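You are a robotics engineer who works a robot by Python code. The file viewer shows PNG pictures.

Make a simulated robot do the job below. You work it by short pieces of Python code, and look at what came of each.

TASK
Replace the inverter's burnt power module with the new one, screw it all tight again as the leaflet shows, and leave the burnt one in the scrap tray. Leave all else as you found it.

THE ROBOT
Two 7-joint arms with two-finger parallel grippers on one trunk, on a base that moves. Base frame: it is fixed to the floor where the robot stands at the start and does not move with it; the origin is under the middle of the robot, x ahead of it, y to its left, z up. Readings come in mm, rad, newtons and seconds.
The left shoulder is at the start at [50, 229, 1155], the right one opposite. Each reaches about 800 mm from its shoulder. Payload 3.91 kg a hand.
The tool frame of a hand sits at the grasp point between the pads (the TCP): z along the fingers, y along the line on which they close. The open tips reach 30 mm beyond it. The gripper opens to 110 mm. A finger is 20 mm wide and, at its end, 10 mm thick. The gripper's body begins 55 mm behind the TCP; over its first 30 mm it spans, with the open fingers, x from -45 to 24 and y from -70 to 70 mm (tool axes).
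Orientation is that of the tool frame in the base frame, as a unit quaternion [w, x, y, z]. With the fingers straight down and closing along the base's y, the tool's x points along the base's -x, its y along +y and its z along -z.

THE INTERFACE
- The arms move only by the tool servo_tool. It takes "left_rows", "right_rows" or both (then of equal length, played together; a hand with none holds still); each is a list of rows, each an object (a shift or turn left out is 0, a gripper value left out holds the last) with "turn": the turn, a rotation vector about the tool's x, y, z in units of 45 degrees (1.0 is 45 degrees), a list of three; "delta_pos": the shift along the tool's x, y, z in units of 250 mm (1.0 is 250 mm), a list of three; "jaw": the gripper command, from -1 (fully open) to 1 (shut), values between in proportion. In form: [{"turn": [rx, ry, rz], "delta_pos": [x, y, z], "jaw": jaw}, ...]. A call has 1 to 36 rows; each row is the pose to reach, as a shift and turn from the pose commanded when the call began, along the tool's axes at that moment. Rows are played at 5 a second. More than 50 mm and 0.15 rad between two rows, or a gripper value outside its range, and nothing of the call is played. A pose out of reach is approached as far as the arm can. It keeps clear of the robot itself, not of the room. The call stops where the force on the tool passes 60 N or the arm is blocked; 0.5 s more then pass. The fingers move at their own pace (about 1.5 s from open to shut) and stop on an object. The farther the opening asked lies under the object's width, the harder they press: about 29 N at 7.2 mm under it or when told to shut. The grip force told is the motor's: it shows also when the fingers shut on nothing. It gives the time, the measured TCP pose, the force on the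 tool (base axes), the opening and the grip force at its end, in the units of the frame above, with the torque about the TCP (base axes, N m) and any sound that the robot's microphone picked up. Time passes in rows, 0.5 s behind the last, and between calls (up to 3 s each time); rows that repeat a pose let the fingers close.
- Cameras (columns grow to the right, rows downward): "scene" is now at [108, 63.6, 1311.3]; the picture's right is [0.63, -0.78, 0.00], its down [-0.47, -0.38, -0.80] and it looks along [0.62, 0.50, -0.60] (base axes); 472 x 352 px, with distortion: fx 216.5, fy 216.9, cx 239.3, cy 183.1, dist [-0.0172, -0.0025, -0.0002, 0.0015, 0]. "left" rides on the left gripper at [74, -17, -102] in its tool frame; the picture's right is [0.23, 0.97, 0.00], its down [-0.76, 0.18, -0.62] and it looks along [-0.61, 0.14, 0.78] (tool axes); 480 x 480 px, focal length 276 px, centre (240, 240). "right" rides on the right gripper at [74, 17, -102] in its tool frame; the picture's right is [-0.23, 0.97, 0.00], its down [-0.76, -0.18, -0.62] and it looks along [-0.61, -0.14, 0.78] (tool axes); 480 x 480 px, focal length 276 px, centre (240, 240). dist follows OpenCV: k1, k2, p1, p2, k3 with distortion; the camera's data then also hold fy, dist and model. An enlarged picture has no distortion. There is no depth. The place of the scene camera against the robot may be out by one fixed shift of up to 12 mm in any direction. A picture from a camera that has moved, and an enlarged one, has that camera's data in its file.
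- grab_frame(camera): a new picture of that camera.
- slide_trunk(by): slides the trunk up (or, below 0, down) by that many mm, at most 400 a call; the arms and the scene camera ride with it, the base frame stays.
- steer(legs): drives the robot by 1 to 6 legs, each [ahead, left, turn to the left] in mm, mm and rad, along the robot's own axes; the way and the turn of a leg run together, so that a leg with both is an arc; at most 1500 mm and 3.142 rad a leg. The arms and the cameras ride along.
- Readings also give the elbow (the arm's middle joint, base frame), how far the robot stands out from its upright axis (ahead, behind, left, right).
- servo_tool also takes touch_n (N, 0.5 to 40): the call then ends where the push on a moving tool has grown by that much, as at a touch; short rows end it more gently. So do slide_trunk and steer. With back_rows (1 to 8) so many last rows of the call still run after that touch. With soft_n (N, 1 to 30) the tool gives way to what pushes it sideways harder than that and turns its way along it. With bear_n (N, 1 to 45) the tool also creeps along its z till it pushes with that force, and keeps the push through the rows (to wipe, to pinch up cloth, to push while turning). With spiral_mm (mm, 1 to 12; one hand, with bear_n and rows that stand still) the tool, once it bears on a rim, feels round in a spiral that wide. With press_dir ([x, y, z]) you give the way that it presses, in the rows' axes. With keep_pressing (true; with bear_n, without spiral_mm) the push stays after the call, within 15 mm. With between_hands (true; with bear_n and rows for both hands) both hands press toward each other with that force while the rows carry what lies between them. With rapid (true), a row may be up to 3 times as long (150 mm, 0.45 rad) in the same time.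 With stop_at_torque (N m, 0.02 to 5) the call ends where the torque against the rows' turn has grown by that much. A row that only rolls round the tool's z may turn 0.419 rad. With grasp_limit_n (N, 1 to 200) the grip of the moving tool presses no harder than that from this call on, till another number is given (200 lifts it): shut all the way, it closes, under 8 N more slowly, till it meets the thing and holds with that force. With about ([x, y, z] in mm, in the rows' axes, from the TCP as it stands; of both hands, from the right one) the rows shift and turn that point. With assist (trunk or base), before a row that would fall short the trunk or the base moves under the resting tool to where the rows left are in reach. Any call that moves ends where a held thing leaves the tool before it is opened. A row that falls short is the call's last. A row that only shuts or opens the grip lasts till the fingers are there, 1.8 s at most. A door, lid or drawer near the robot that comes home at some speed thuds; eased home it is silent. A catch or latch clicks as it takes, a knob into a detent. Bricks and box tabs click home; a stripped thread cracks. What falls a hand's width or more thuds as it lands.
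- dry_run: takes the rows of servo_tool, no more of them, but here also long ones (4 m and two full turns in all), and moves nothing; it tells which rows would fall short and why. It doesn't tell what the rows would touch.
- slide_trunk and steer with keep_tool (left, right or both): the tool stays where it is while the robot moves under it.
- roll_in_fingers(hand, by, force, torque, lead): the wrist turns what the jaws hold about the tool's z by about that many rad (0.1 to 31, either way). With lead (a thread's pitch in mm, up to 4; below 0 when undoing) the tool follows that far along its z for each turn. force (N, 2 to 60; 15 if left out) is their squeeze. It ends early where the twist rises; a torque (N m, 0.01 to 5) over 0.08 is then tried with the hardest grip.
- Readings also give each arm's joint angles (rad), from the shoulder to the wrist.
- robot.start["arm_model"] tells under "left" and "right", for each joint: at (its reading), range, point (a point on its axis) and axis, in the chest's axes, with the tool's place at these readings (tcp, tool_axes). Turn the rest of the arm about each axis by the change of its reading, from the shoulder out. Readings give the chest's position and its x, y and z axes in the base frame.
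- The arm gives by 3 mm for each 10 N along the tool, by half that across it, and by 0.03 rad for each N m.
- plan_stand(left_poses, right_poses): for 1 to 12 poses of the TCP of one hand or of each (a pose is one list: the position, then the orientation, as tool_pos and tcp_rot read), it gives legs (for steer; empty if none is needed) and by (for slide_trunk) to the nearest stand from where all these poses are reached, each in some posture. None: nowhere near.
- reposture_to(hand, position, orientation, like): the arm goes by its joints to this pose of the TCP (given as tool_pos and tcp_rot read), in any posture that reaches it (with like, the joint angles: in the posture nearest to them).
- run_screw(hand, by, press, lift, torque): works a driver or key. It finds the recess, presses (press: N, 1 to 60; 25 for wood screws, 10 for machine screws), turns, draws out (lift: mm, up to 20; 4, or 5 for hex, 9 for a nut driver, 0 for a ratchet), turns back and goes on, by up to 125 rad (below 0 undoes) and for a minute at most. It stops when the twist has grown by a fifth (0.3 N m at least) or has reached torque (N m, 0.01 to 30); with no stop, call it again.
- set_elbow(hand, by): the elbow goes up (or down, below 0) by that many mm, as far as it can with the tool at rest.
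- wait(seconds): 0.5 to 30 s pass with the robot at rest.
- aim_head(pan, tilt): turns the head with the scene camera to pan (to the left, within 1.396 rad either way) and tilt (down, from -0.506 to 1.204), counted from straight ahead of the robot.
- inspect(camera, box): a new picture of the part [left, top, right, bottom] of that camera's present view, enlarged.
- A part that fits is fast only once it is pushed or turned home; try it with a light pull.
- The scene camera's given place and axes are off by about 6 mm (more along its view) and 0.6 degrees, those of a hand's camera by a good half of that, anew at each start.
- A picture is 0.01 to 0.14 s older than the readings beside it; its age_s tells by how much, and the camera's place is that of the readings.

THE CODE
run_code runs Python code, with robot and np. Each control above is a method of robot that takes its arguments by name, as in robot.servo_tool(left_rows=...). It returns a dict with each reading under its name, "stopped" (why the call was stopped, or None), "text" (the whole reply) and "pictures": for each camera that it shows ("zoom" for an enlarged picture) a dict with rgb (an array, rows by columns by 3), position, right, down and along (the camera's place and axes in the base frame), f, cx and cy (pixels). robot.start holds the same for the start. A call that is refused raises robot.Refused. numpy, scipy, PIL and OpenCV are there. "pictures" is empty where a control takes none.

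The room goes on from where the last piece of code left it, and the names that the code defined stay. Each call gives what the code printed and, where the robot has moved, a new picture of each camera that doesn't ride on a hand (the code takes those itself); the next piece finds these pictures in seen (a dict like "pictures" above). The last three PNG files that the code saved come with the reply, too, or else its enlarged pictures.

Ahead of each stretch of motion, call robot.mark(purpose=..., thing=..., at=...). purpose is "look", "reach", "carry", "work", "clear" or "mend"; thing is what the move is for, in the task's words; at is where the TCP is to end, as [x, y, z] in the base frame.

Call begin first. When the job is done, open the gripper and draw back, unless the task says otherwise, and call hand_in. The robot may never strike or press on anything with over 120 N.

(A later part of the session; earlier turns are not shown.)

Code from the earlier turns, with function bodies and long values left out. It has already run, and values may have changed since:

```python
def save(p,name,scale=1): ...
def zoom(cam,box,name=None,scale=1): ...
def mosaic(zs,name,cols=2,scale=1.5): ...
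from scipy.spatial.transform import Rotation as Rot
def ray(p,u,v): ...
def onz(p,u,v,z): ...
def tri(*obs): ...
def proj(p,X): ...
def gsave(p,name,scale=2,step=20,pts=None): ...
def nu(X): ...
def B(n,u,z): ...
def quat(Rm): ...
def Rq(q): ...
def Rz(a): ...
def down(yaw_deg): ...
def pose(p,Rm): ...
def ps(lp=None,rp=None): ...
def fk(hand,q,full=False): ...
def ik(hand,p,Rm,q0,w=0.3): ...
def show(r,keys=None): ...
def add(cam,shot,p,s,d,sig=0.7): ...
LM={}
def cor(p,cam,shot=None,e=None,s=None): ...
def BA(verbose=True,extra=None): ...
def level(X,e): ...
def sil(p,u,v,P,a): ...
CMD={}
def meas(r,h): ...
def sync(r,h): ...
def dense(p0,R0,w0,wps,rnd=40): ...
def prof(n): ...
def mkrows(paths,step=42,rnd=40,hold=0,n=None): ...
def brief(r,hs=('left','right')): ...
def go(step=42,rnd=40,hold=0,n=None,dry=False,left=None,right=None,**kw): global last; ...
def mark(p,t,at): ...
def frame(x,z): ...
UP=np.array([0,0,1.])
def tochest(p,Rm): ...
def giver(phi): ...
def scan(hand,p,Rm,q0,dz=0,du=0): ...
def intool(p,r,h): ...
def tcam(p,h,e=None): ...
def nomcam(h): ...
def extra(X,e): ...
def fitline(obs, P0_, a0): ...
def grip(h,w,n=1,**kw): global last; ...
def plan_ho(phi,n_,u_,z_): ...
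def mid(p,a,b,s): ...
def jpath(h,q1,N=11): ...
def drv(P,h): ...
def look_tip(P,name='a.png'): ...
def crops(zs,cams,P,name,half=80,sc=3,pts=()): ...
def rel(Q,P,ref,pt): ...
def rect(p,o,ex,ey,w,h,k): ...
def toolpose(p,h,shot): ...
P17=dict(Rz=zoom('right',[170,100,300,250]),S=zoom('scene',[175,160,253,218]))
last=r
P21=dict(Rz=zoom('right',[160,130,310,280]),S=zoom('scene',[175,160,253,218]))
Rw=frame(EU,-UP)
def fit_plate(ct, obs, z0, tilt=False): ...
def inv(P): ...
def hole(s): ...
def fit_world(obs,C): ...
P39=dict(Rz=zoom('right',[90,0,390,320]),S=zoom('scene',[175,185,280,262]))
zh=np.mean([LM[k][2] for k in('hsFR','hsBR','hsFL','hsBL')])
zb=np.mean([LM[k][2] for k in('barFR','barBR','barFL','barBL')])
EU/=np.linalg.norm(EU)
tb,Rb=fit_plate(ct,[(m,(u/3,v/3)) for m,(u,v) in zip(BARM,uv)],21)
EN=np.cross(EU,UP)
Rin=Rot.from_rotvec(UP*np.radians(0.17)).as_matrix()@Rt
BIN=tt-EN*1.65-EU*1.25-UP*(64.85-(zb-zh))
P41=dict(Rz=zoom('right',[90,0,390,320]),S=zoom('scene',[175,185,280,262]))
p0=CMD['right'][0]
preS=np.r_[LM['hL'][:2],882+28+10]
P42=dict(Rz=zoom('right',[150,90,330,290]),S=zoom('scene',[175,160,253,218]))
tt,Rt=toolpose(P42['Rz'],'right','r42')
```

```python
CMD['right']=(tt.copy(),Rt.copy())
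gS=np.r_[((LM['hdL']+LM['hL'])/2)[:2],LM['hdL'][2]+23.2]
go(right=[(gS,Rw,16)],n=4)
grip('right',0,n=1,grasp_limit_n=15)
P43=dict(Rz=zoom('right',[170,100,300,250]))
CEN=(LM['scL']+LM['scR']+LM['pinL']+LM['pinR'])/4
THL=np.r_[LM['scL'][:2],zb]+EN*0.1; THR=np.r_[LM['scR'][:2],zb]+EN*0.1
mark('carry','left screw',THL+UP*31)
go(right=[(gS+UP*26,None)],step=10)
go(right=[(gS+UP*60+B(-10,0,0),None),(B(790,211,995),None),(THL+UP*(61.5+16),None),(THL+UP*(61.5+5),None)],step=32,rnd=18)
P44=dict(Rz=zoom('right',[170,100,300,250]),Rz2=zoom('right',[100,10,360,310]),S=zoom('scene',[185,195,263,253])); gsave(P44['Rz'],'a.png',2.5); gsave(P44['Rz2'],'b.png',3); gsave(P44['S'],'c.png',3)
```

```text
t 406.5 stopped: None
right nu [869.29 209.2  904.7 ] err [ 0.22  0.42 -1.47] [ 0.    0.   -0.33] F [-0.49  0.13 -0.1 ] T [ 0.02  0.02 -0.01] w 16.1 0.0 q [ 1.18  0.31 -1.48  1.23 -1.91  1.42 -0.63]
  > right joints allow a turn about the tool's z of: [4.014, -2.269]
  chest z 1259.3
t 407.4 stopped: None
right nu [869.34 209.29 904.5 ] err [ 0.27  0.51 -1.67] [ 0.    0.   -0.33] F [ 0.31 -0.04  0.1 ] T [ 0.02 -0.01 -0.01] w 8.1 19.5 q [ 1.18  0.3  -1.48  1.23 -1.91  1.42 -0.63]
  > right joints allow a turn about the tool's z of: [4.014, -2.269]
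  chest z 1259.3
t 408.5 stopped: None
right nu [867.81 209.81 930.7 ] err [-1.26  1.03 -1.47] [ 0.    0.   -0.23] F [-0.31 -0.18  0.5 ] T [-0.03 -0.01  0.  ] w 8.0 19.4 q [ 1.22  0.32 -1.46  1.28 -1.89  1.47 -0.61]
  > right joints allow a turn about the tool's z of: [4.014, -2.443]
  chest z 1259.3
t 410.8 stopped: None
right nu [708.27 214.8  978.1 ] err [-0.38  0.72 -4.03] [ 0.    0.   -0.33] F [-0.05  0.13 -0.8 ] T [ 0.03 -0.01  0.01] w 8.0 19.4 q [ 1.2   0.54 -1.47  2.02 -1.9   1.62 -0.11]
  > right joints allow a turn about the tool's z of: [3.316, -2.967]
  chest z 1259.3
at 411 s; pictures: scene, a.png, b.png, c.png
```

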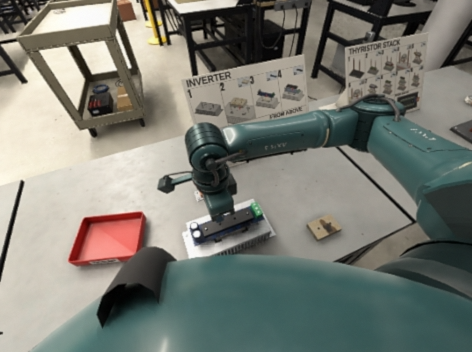

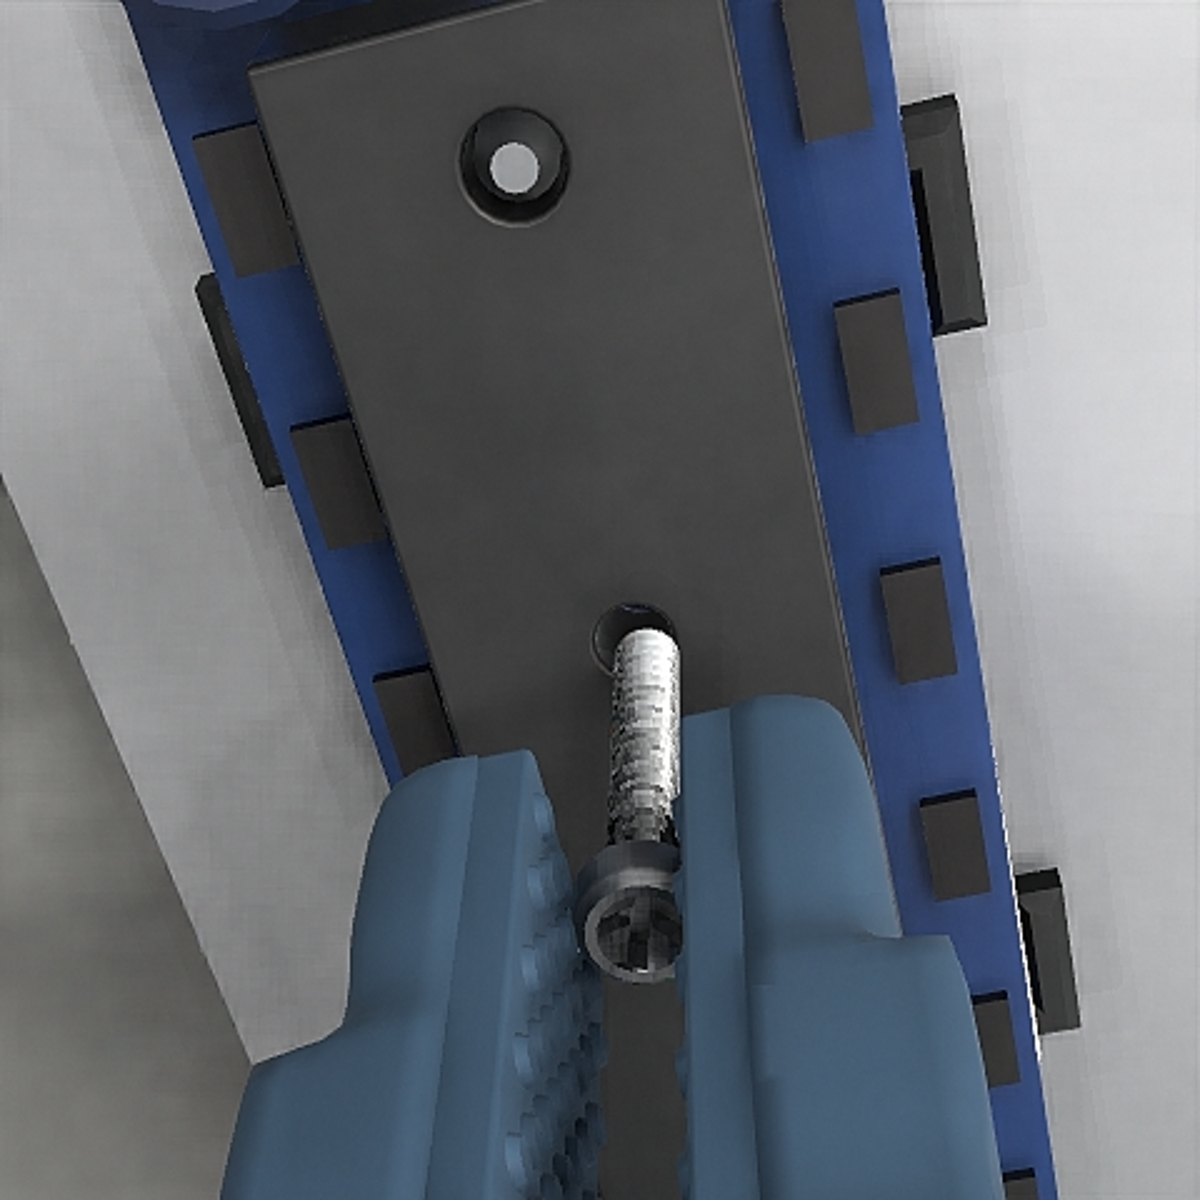

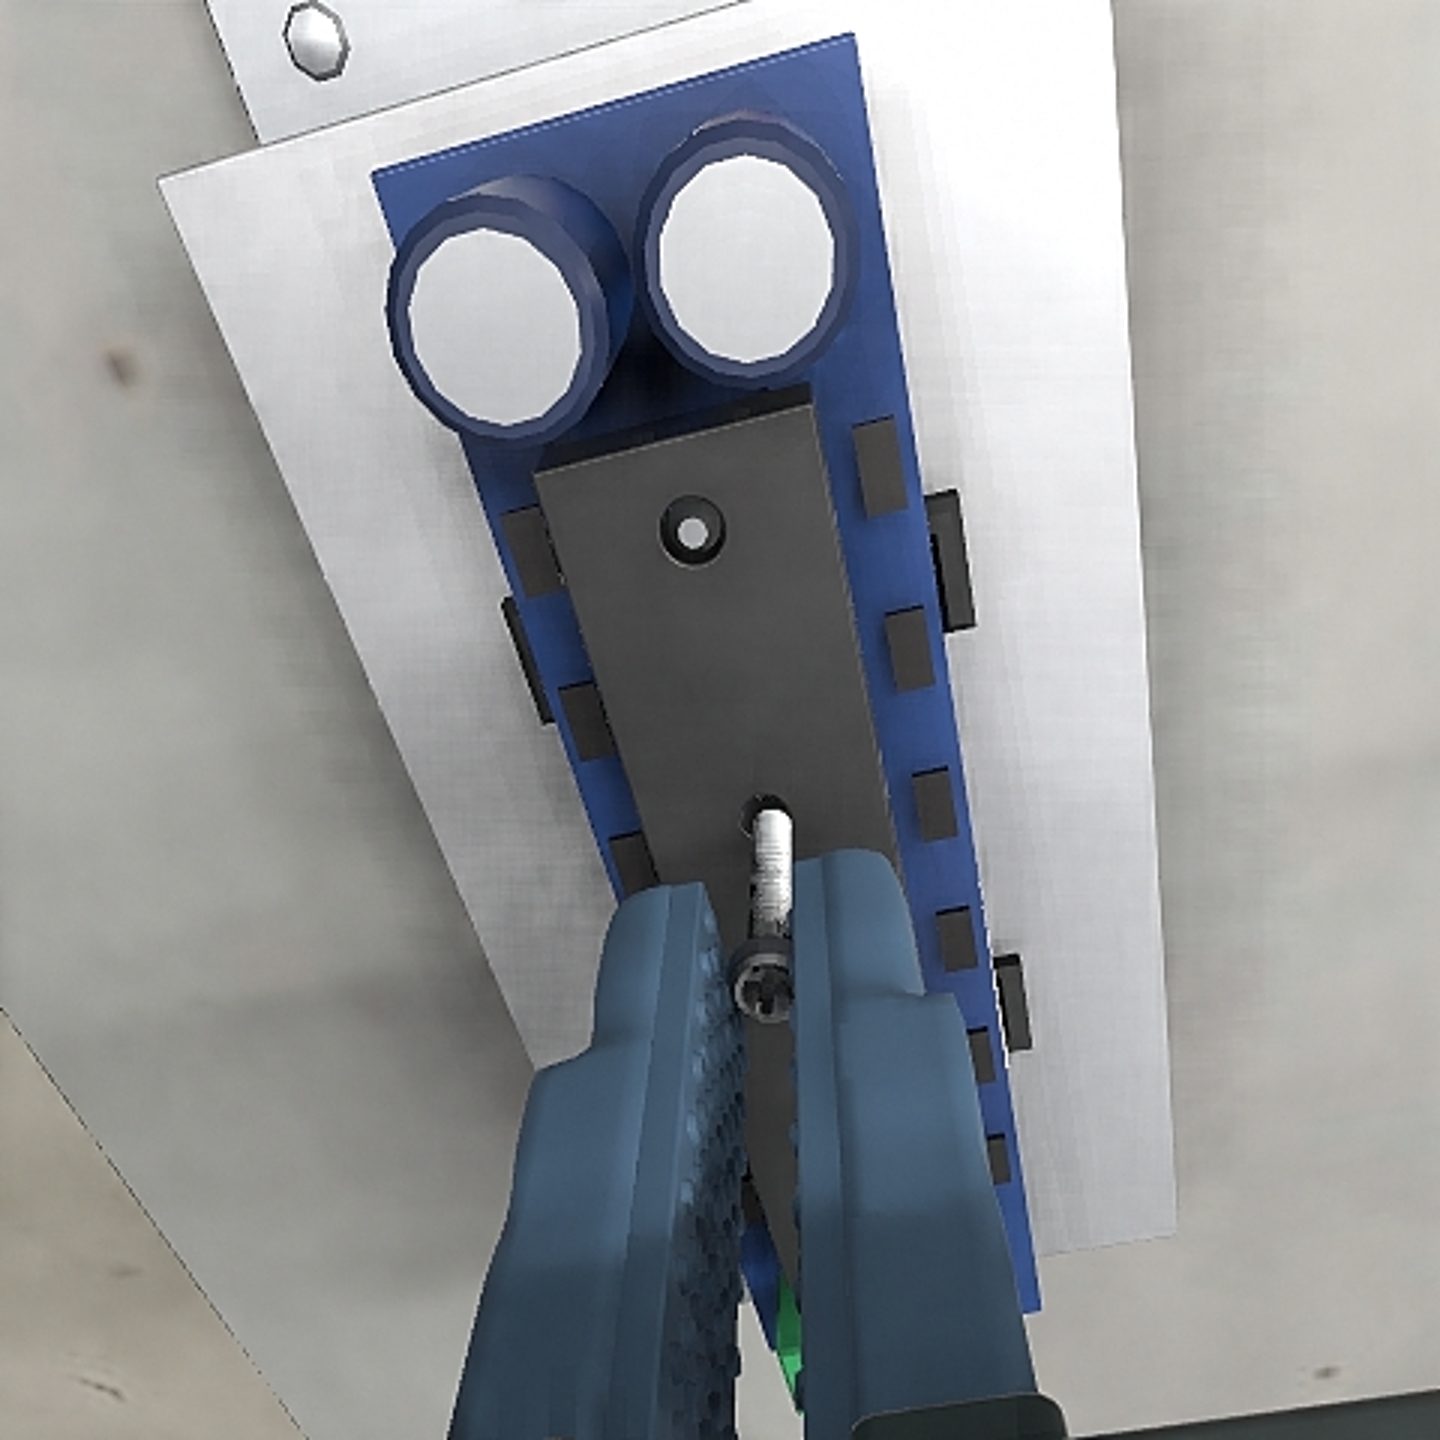

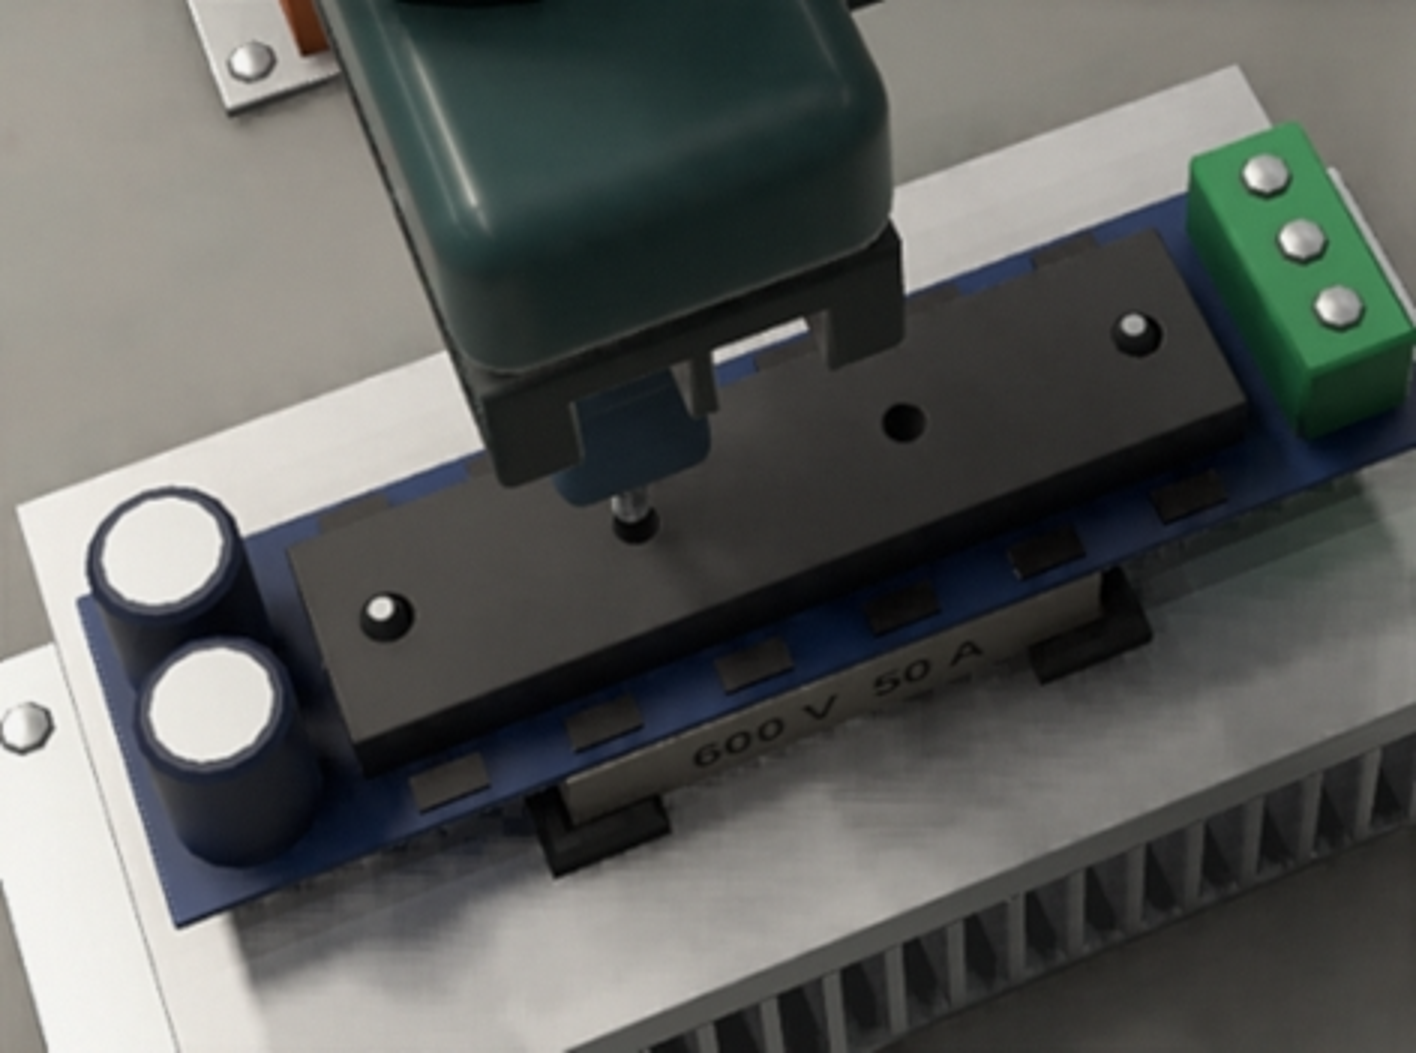

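```python
add('right','r44',P44['Rz2'],3,dict(pinL=(692,533),hsFL=(158,180),hsBR=(1178,1233),brBL=(958,490),brBL2=(975,626),brBR=(1032,1047),boltFL=(316,41),sp1=(120,367)))
add('right','r44',P44['Rz'],2.5,dict(pinL=(514,167),brBL=(955,95),brBL2=(986,324),brBR=(1080,1028),bhL=(634,644)),1.0)
add('scene','s44',P44['S'],3,dict(pinL=(380,607),pinR=(1133,325),hsBL=(17,508),hsBR=(1238,65),plFL=(228,110),bhL=(635,523)))
names,sds=BA(extra=extra,verbose=True)
CEN=(LM['scL']+LM['scR']+LM['pinL']+LM['pinR'])/4
cR=cor(P44['Rz'],'right','r44'); cS=cor(P44['S'],'scene','s44')
T,e=tri((cR,647/2.5,657/2.5),(cS,632/3,503/3)); print('tip',inv(T),e,'bar hole',inv(LM['bhL']),inv(onz(cR,634/2.5,644/2.5,zb)),inv(onz(cS,635/3,523/3,zb)),inv(onz(cS,904/3,422/3,zb)))
tt,Rt=toolpose(P44['Rz'],'right','r44'); print('tcp',inv(tt),np.degrees(nu(Rt[:,2])),'tip in tool',Rt.T@(T-tt))
H=onz(cR,640/2.5,934/2.5,T[2]+38.6); print('head',inv(H),Rt.T@(H-tt))
```

```text
rms 0.4127240697532452 outliers []
scene [ -4.79  -0.72 -16.38] [-0.01 -0.26  0.6 ] sd [0.85 0.96 1.05]
left [-1.55  0.48  3.15] [-0.16  0.12 -0.11] sd [0.39 0.69 0.8 ]
right [ 0.41 -4.21  5.27] [ 0.35  0.02 -0.34] sd [0.19 0.6  0.71]
tip [ 0.77 19.55 34.52] [0.2, 0.2] bar hole [-0.43 19.61 31.42] [-0.52 19.06 30.4 ] [ 0.02 19.61 30.4 ] [ -0.06 -20.7   30.4 ]
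tcp [ 0.43 20.72 93.79] [  0.01   0.02 -57.29] tip in tool [-1.19  0.34 59.27]
head [ 0.36 20.03 73.12] [-0.69 -0.06 20.67]
at 411 s; pictures: none, as the robot has not moved
```

```python
CMD['right']=(tt.copy(),Rt.copy())
def straighten(tt,Rt,T,H,aim,frac=0.7):
    a=(H-T)/np.linalg.norm(H-T); Rc_=Rot.from_rotvec(np.cross(a,UP)*frac).as_matrix()
    Tn=np.r_[aim[:2],T[2]]
    return Tn+Rc_@(tt-T),Rc_@Rt
aim=CEN+EN*0.1+EU*19.95
p1,R1_=straighten(tt,Rt,T,H,aim)
go(right=[(p1-UP*1.5,R1_),(p1-UP*(inv(T)[2]+3),R1_)],n=14,rnd=0,touch_n=2.0)
print('down',tt[2]-meas(last,'right')[0][2])
P45=dict(Rz=zoom('right',[170,100,300,250]),Rz2=zoom('right',[100,10,360,310])); gsave(P45['Rz'],'a.png',2.5); gsave(P45['Rz2'],'b.png',3)
```

```text
t 414.1 stopped: stopped in row 14 (right hand): the force on the tool changed by as much as was asked; the commanded pose now lies on the row's line, as far along as the tool got
right nu [708.71 214.81 946.8 ] err [-0.04  0.2   5.28] [-0.4  -0.12  0.16] F [ 0.72 -0.57  0.1 ] T [-0.04  0.01 -0.01] w 8.1 19.6 q [ 1.14  0.54 -1.51  1.98 -1.96  1.56 -0.13]
  > right joints allow a turn about the tool's z of: [3.316, -2.967]
  > stopped in row 14 (right hand): the force on the tool changed by as much as was asked; the commanded pose now lies on the row's line, as far along as the tool got
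  chest z 1259.3
down 32.23072869979558
at 414 s; pictures: scene, a.png, b.png
```

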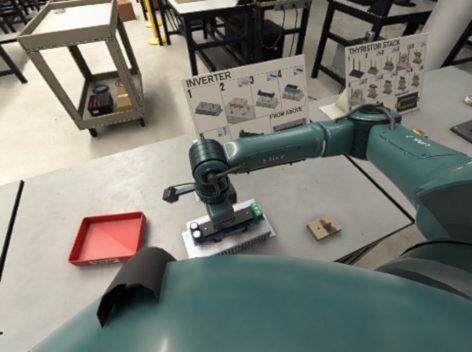

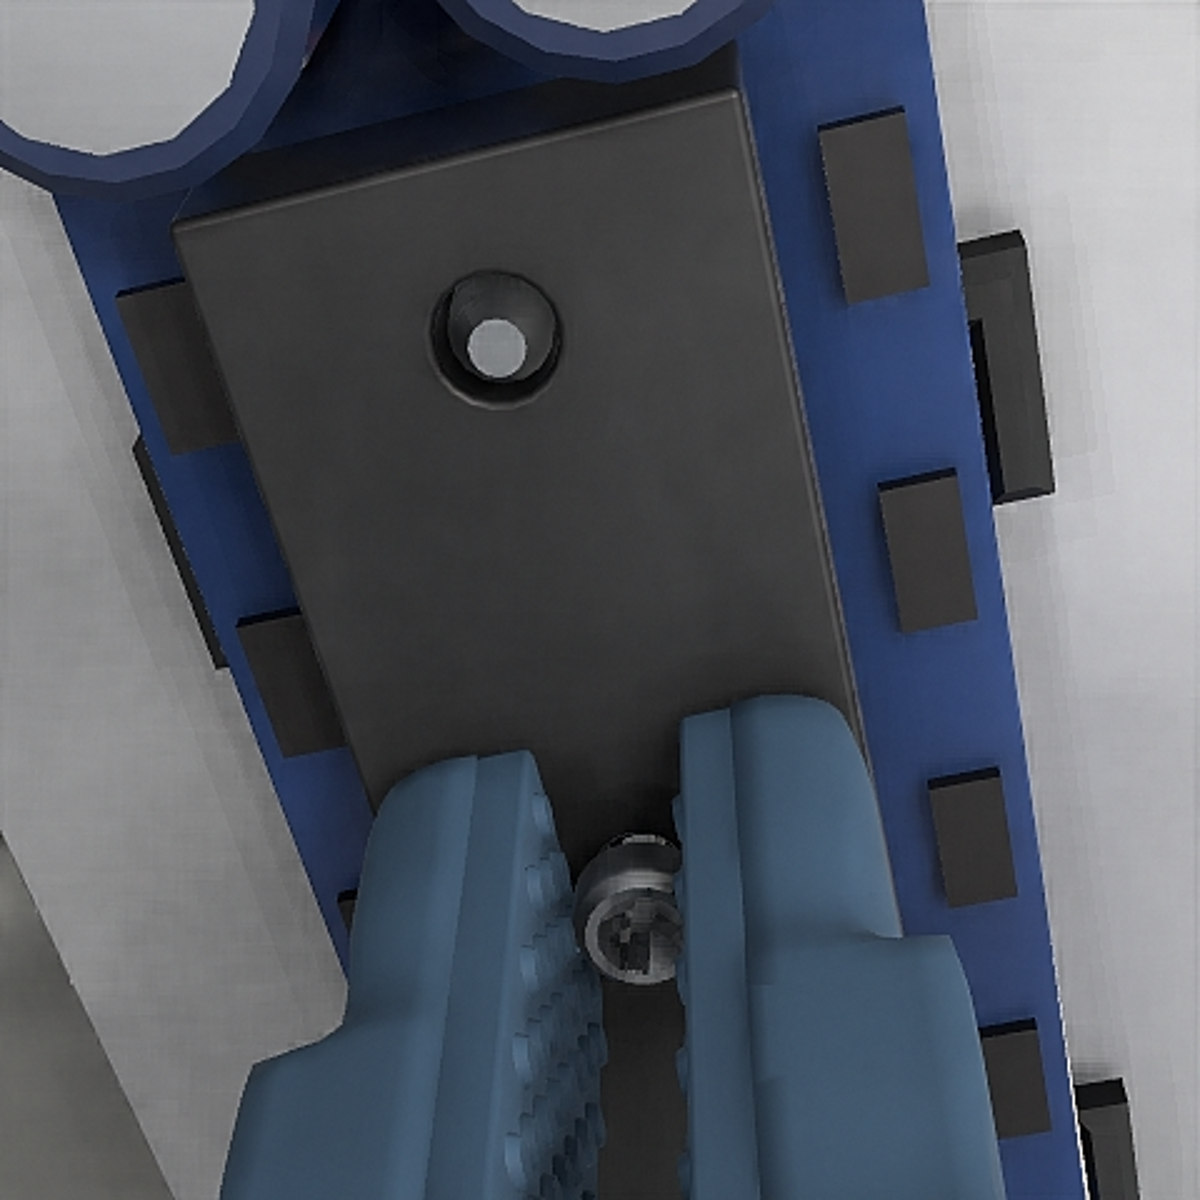

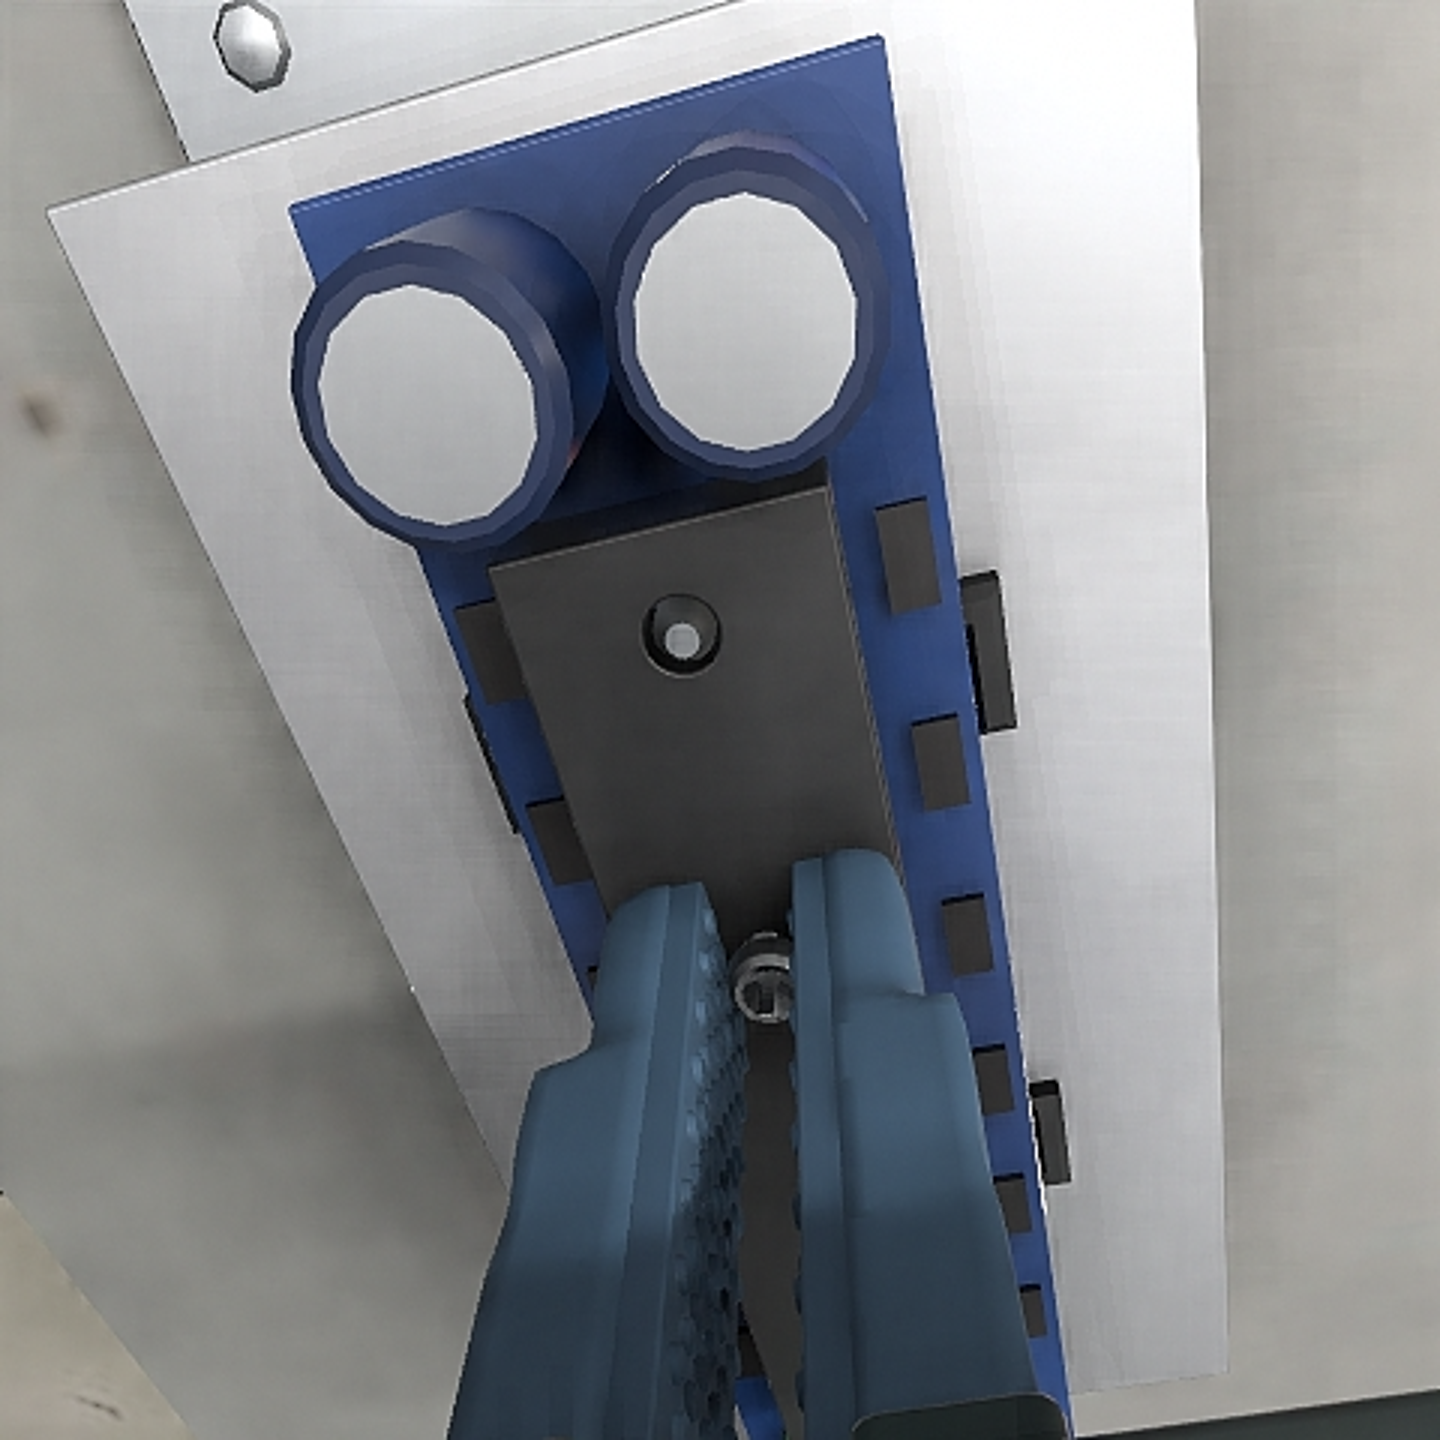

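```python
add('right','r45',P45['Rz2'],3,dict(pinL=(682,640),hsFL=(47,211),hsBR=(1227,1369),brBL=(997,570),brBL2=(1017,728),brBR=(1071,1181),boltFL=(252,46),sp1=(37,414)))
add('right','r45',P45['Rz'],2.5,dict(pinL=(496,348),brBL=(1021,230),brBL2=(1055,491)),1.0)
names,sds=BA(extra=extra,verbose=False)
CEN=(LM['scL']+LM['scR']+LM['pinL']+LM['pinR'])/4
tt,Rt=toolpose(P45['Rz'],'right','r45'); print('tcp',inv(tt),nu(tt),np.degrees(nu(Rt[:,2])))
ct=tcam(P45['Rz'],'right'); hd=onz(ct,640/2.5,936/2.5,20.8); print(hd,inv(tt+Rt@hd),'seated head',inv(LM['scL']))
```

```text
tcp [ 0.21 21.34 60.44] [708.82 215.35 945.68] [ -0.5    0.19 -57.29]
[-0.91 -0.11 20.8 ] [-0.09 20.49 39.64] seated head [ 0.03 20.07 34.4 ]
at 414 s; pictures: none, as the robot has not moved
```

```python
CMD['right']=(tt.copy(),Rt.copy())
mark('work','left screw (start the thread)',THL+UP*30)
grip('right',16)
tg=np.r_[(CEN+EU*20.1)[:2],947.0]
go(right=[(tg,Rw,16)],n=2)
P46=dict(Rz=zoom('right',[170,100,300,250]),Rz2=zoom('right',[100,10,360,310])); gsave(P46['Rz'],'a.png',2.5); gsave(P46['Rz2'],'b.png',3)
```

```text
t 414.6 stopped: None
right nu [707.36 215.69 946.2 ] err [-1.46  0.34  0.52] [-0.05 -0.05 -0.06] F [-0.14  0.4  -0.1 ] T [0.   0.   0.02] w 16.0 0.1 q [ 1.14  0.54 -1.51  1.98 -1.97  1.57 -0.13]
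  > right joints allow a turn about the tool's z of: [3.316, -2.967]
  chest z 1259.3
t 415.2 stopped: None
right nu [707.29 213.72 946.8 ] err [-1.28 -0.4  -0.2 ] [ 0.41  0.01 -0.07] F [-0.89 -0.68 -1.2 ] T [-0.03 -0.02  0.  ] w 16.0 0.0 q [ 1.14  0.55 -1.51  2.   -1.98  1.56 -0.13]
  > right joints allow a turn about the tool's z of: [3.316, -2.967]
  chest z 1259.3
at 415 s; pictures: scene, a.png, b.png
```

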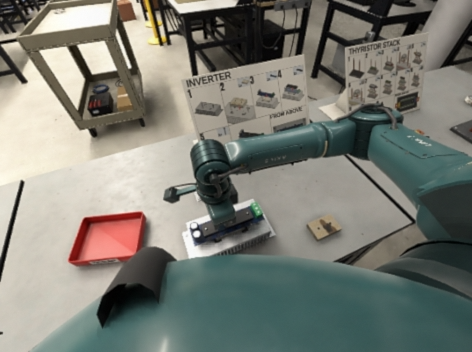

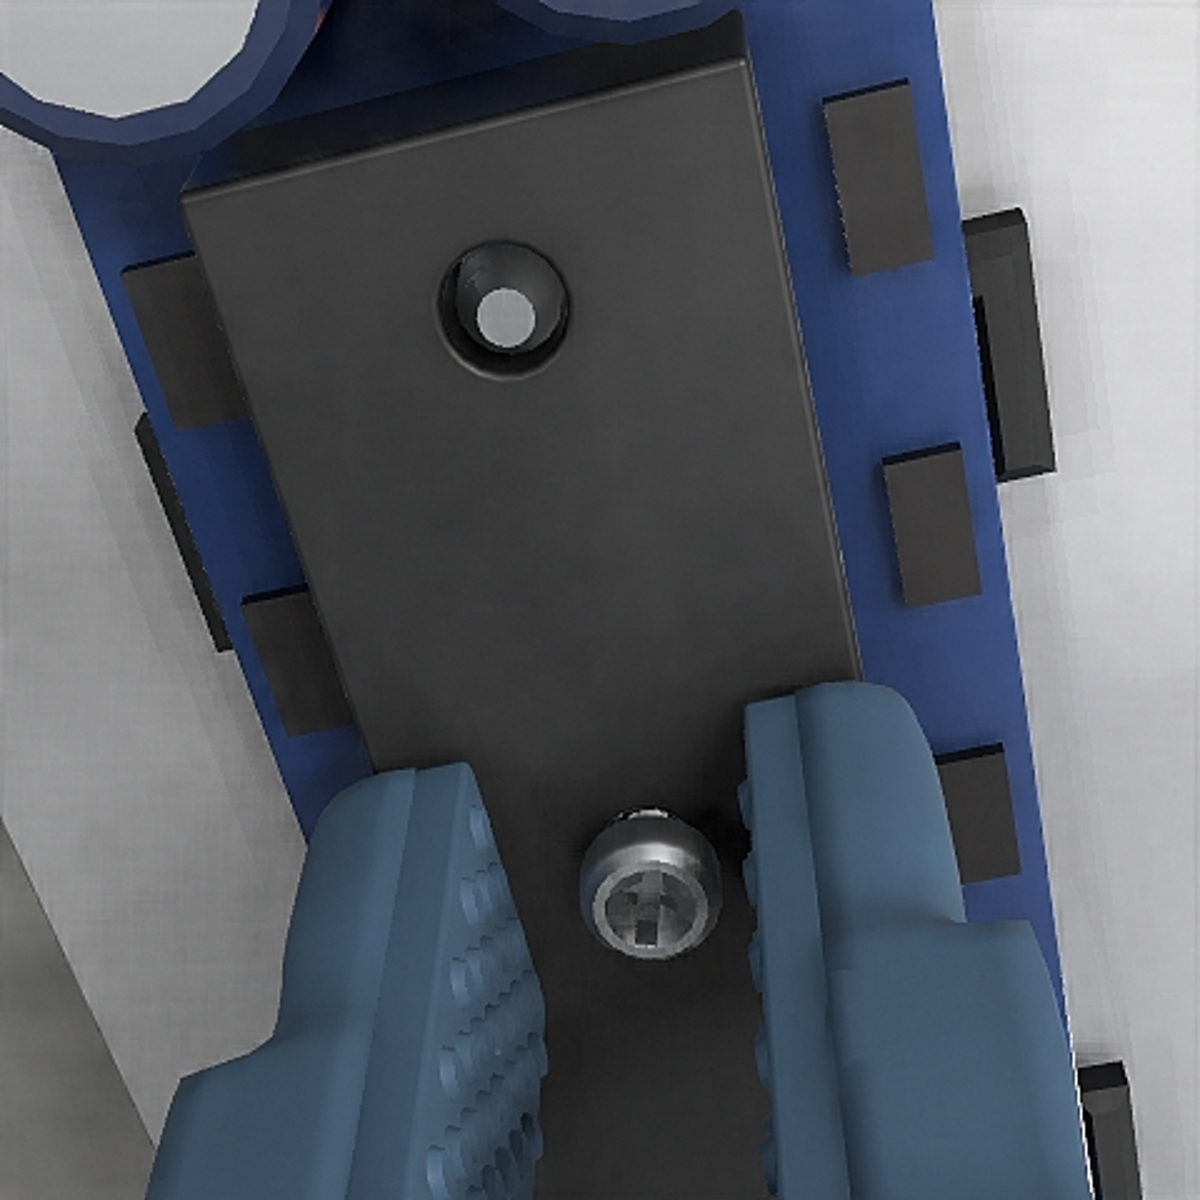

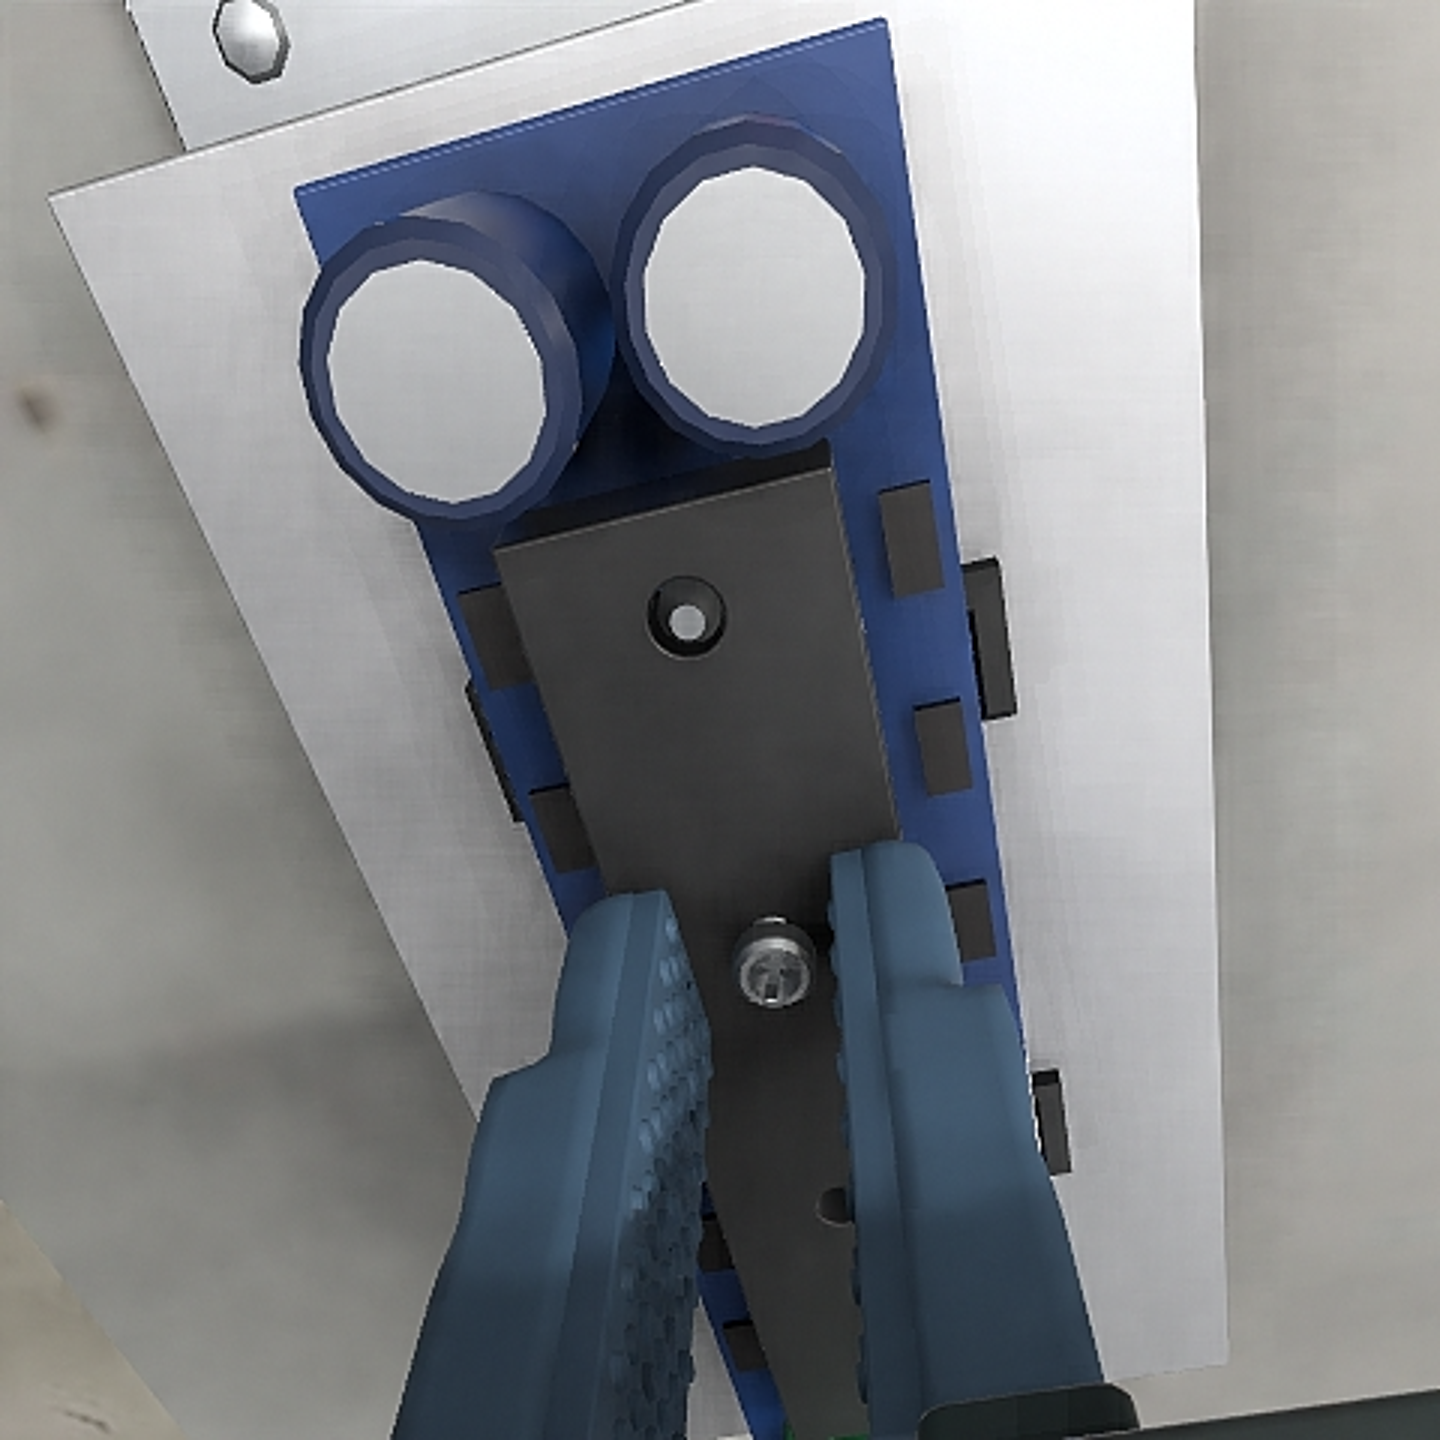

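```python
add('right','r46',P46['Rz2'],3,dict(pinL=(687,622),hsFL=(49,195),hsBR=(1227,1363),brBL=(998,558),brBL2=(1017,714),brBR=(1071,1171),boltFL=(252,40),sp1=(34,408)))
add('right','r46',P46['Rz'],2.5,dict(pinL=(506,318),brBL=(1021,208),brBL2=(1055,470)),1.0)
names,sds=BA(extra=extra,verbose=False)
tt,Rt=toolpose(P46['Rz'],'right','r46'); print('tcp',inv(tt),nu(tt),np.degrees(nu(Rt[:,2])))
c=cor(P46['Rz'],'right','r46'); print([inv(onz(c,650/2.5,910/2.5,zh+z)) for z in(39.6,39,38.4)])
r=robot.roll_in_fingers(hand='right',by=18,force=15,lead=0.6); last=r; brief(r,('right',))
P47=dict(Rz=zoom('right',[170,100,300,250]),Rz2=zoom('right',[20,0,460,330]),S=zoom('scene',[185,195,263,253])); gsave(P47['Rz'],'a.png',2.5); gsave(P47['Rz2'],'b.png',3); gsave(P47['S'],'c.png',2)
```

```text
tcp [-0.89 20.05 61.42] [707.69 214.09 946.65] [  0.22   0.48 -57.29]
[array([-0.04, 20.41, 39.6 ]), array([-0.12, 20.04, 39.  ]), array([-0.2 , 19.67, 38.4 ])]
t 468.6 stopped: None
right nu [707.55 214.71 945.7 ] err [-1.03  0.59 -1.3 ] [   0.81   -0.35 -132.28] F [ 0.62  0.59 -0.4 ] T [ 0.01  0.05 -0.02] w 14.8 0.1 q [ 0.83  0.48 -1.18  1.99 -2.18  1.82  2.05]
  > fingers rolled: 17.994
  > strokes: 7
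  chest z 1259.3
at 469 s; pictures: scene, a.png, b.png, c.png
```

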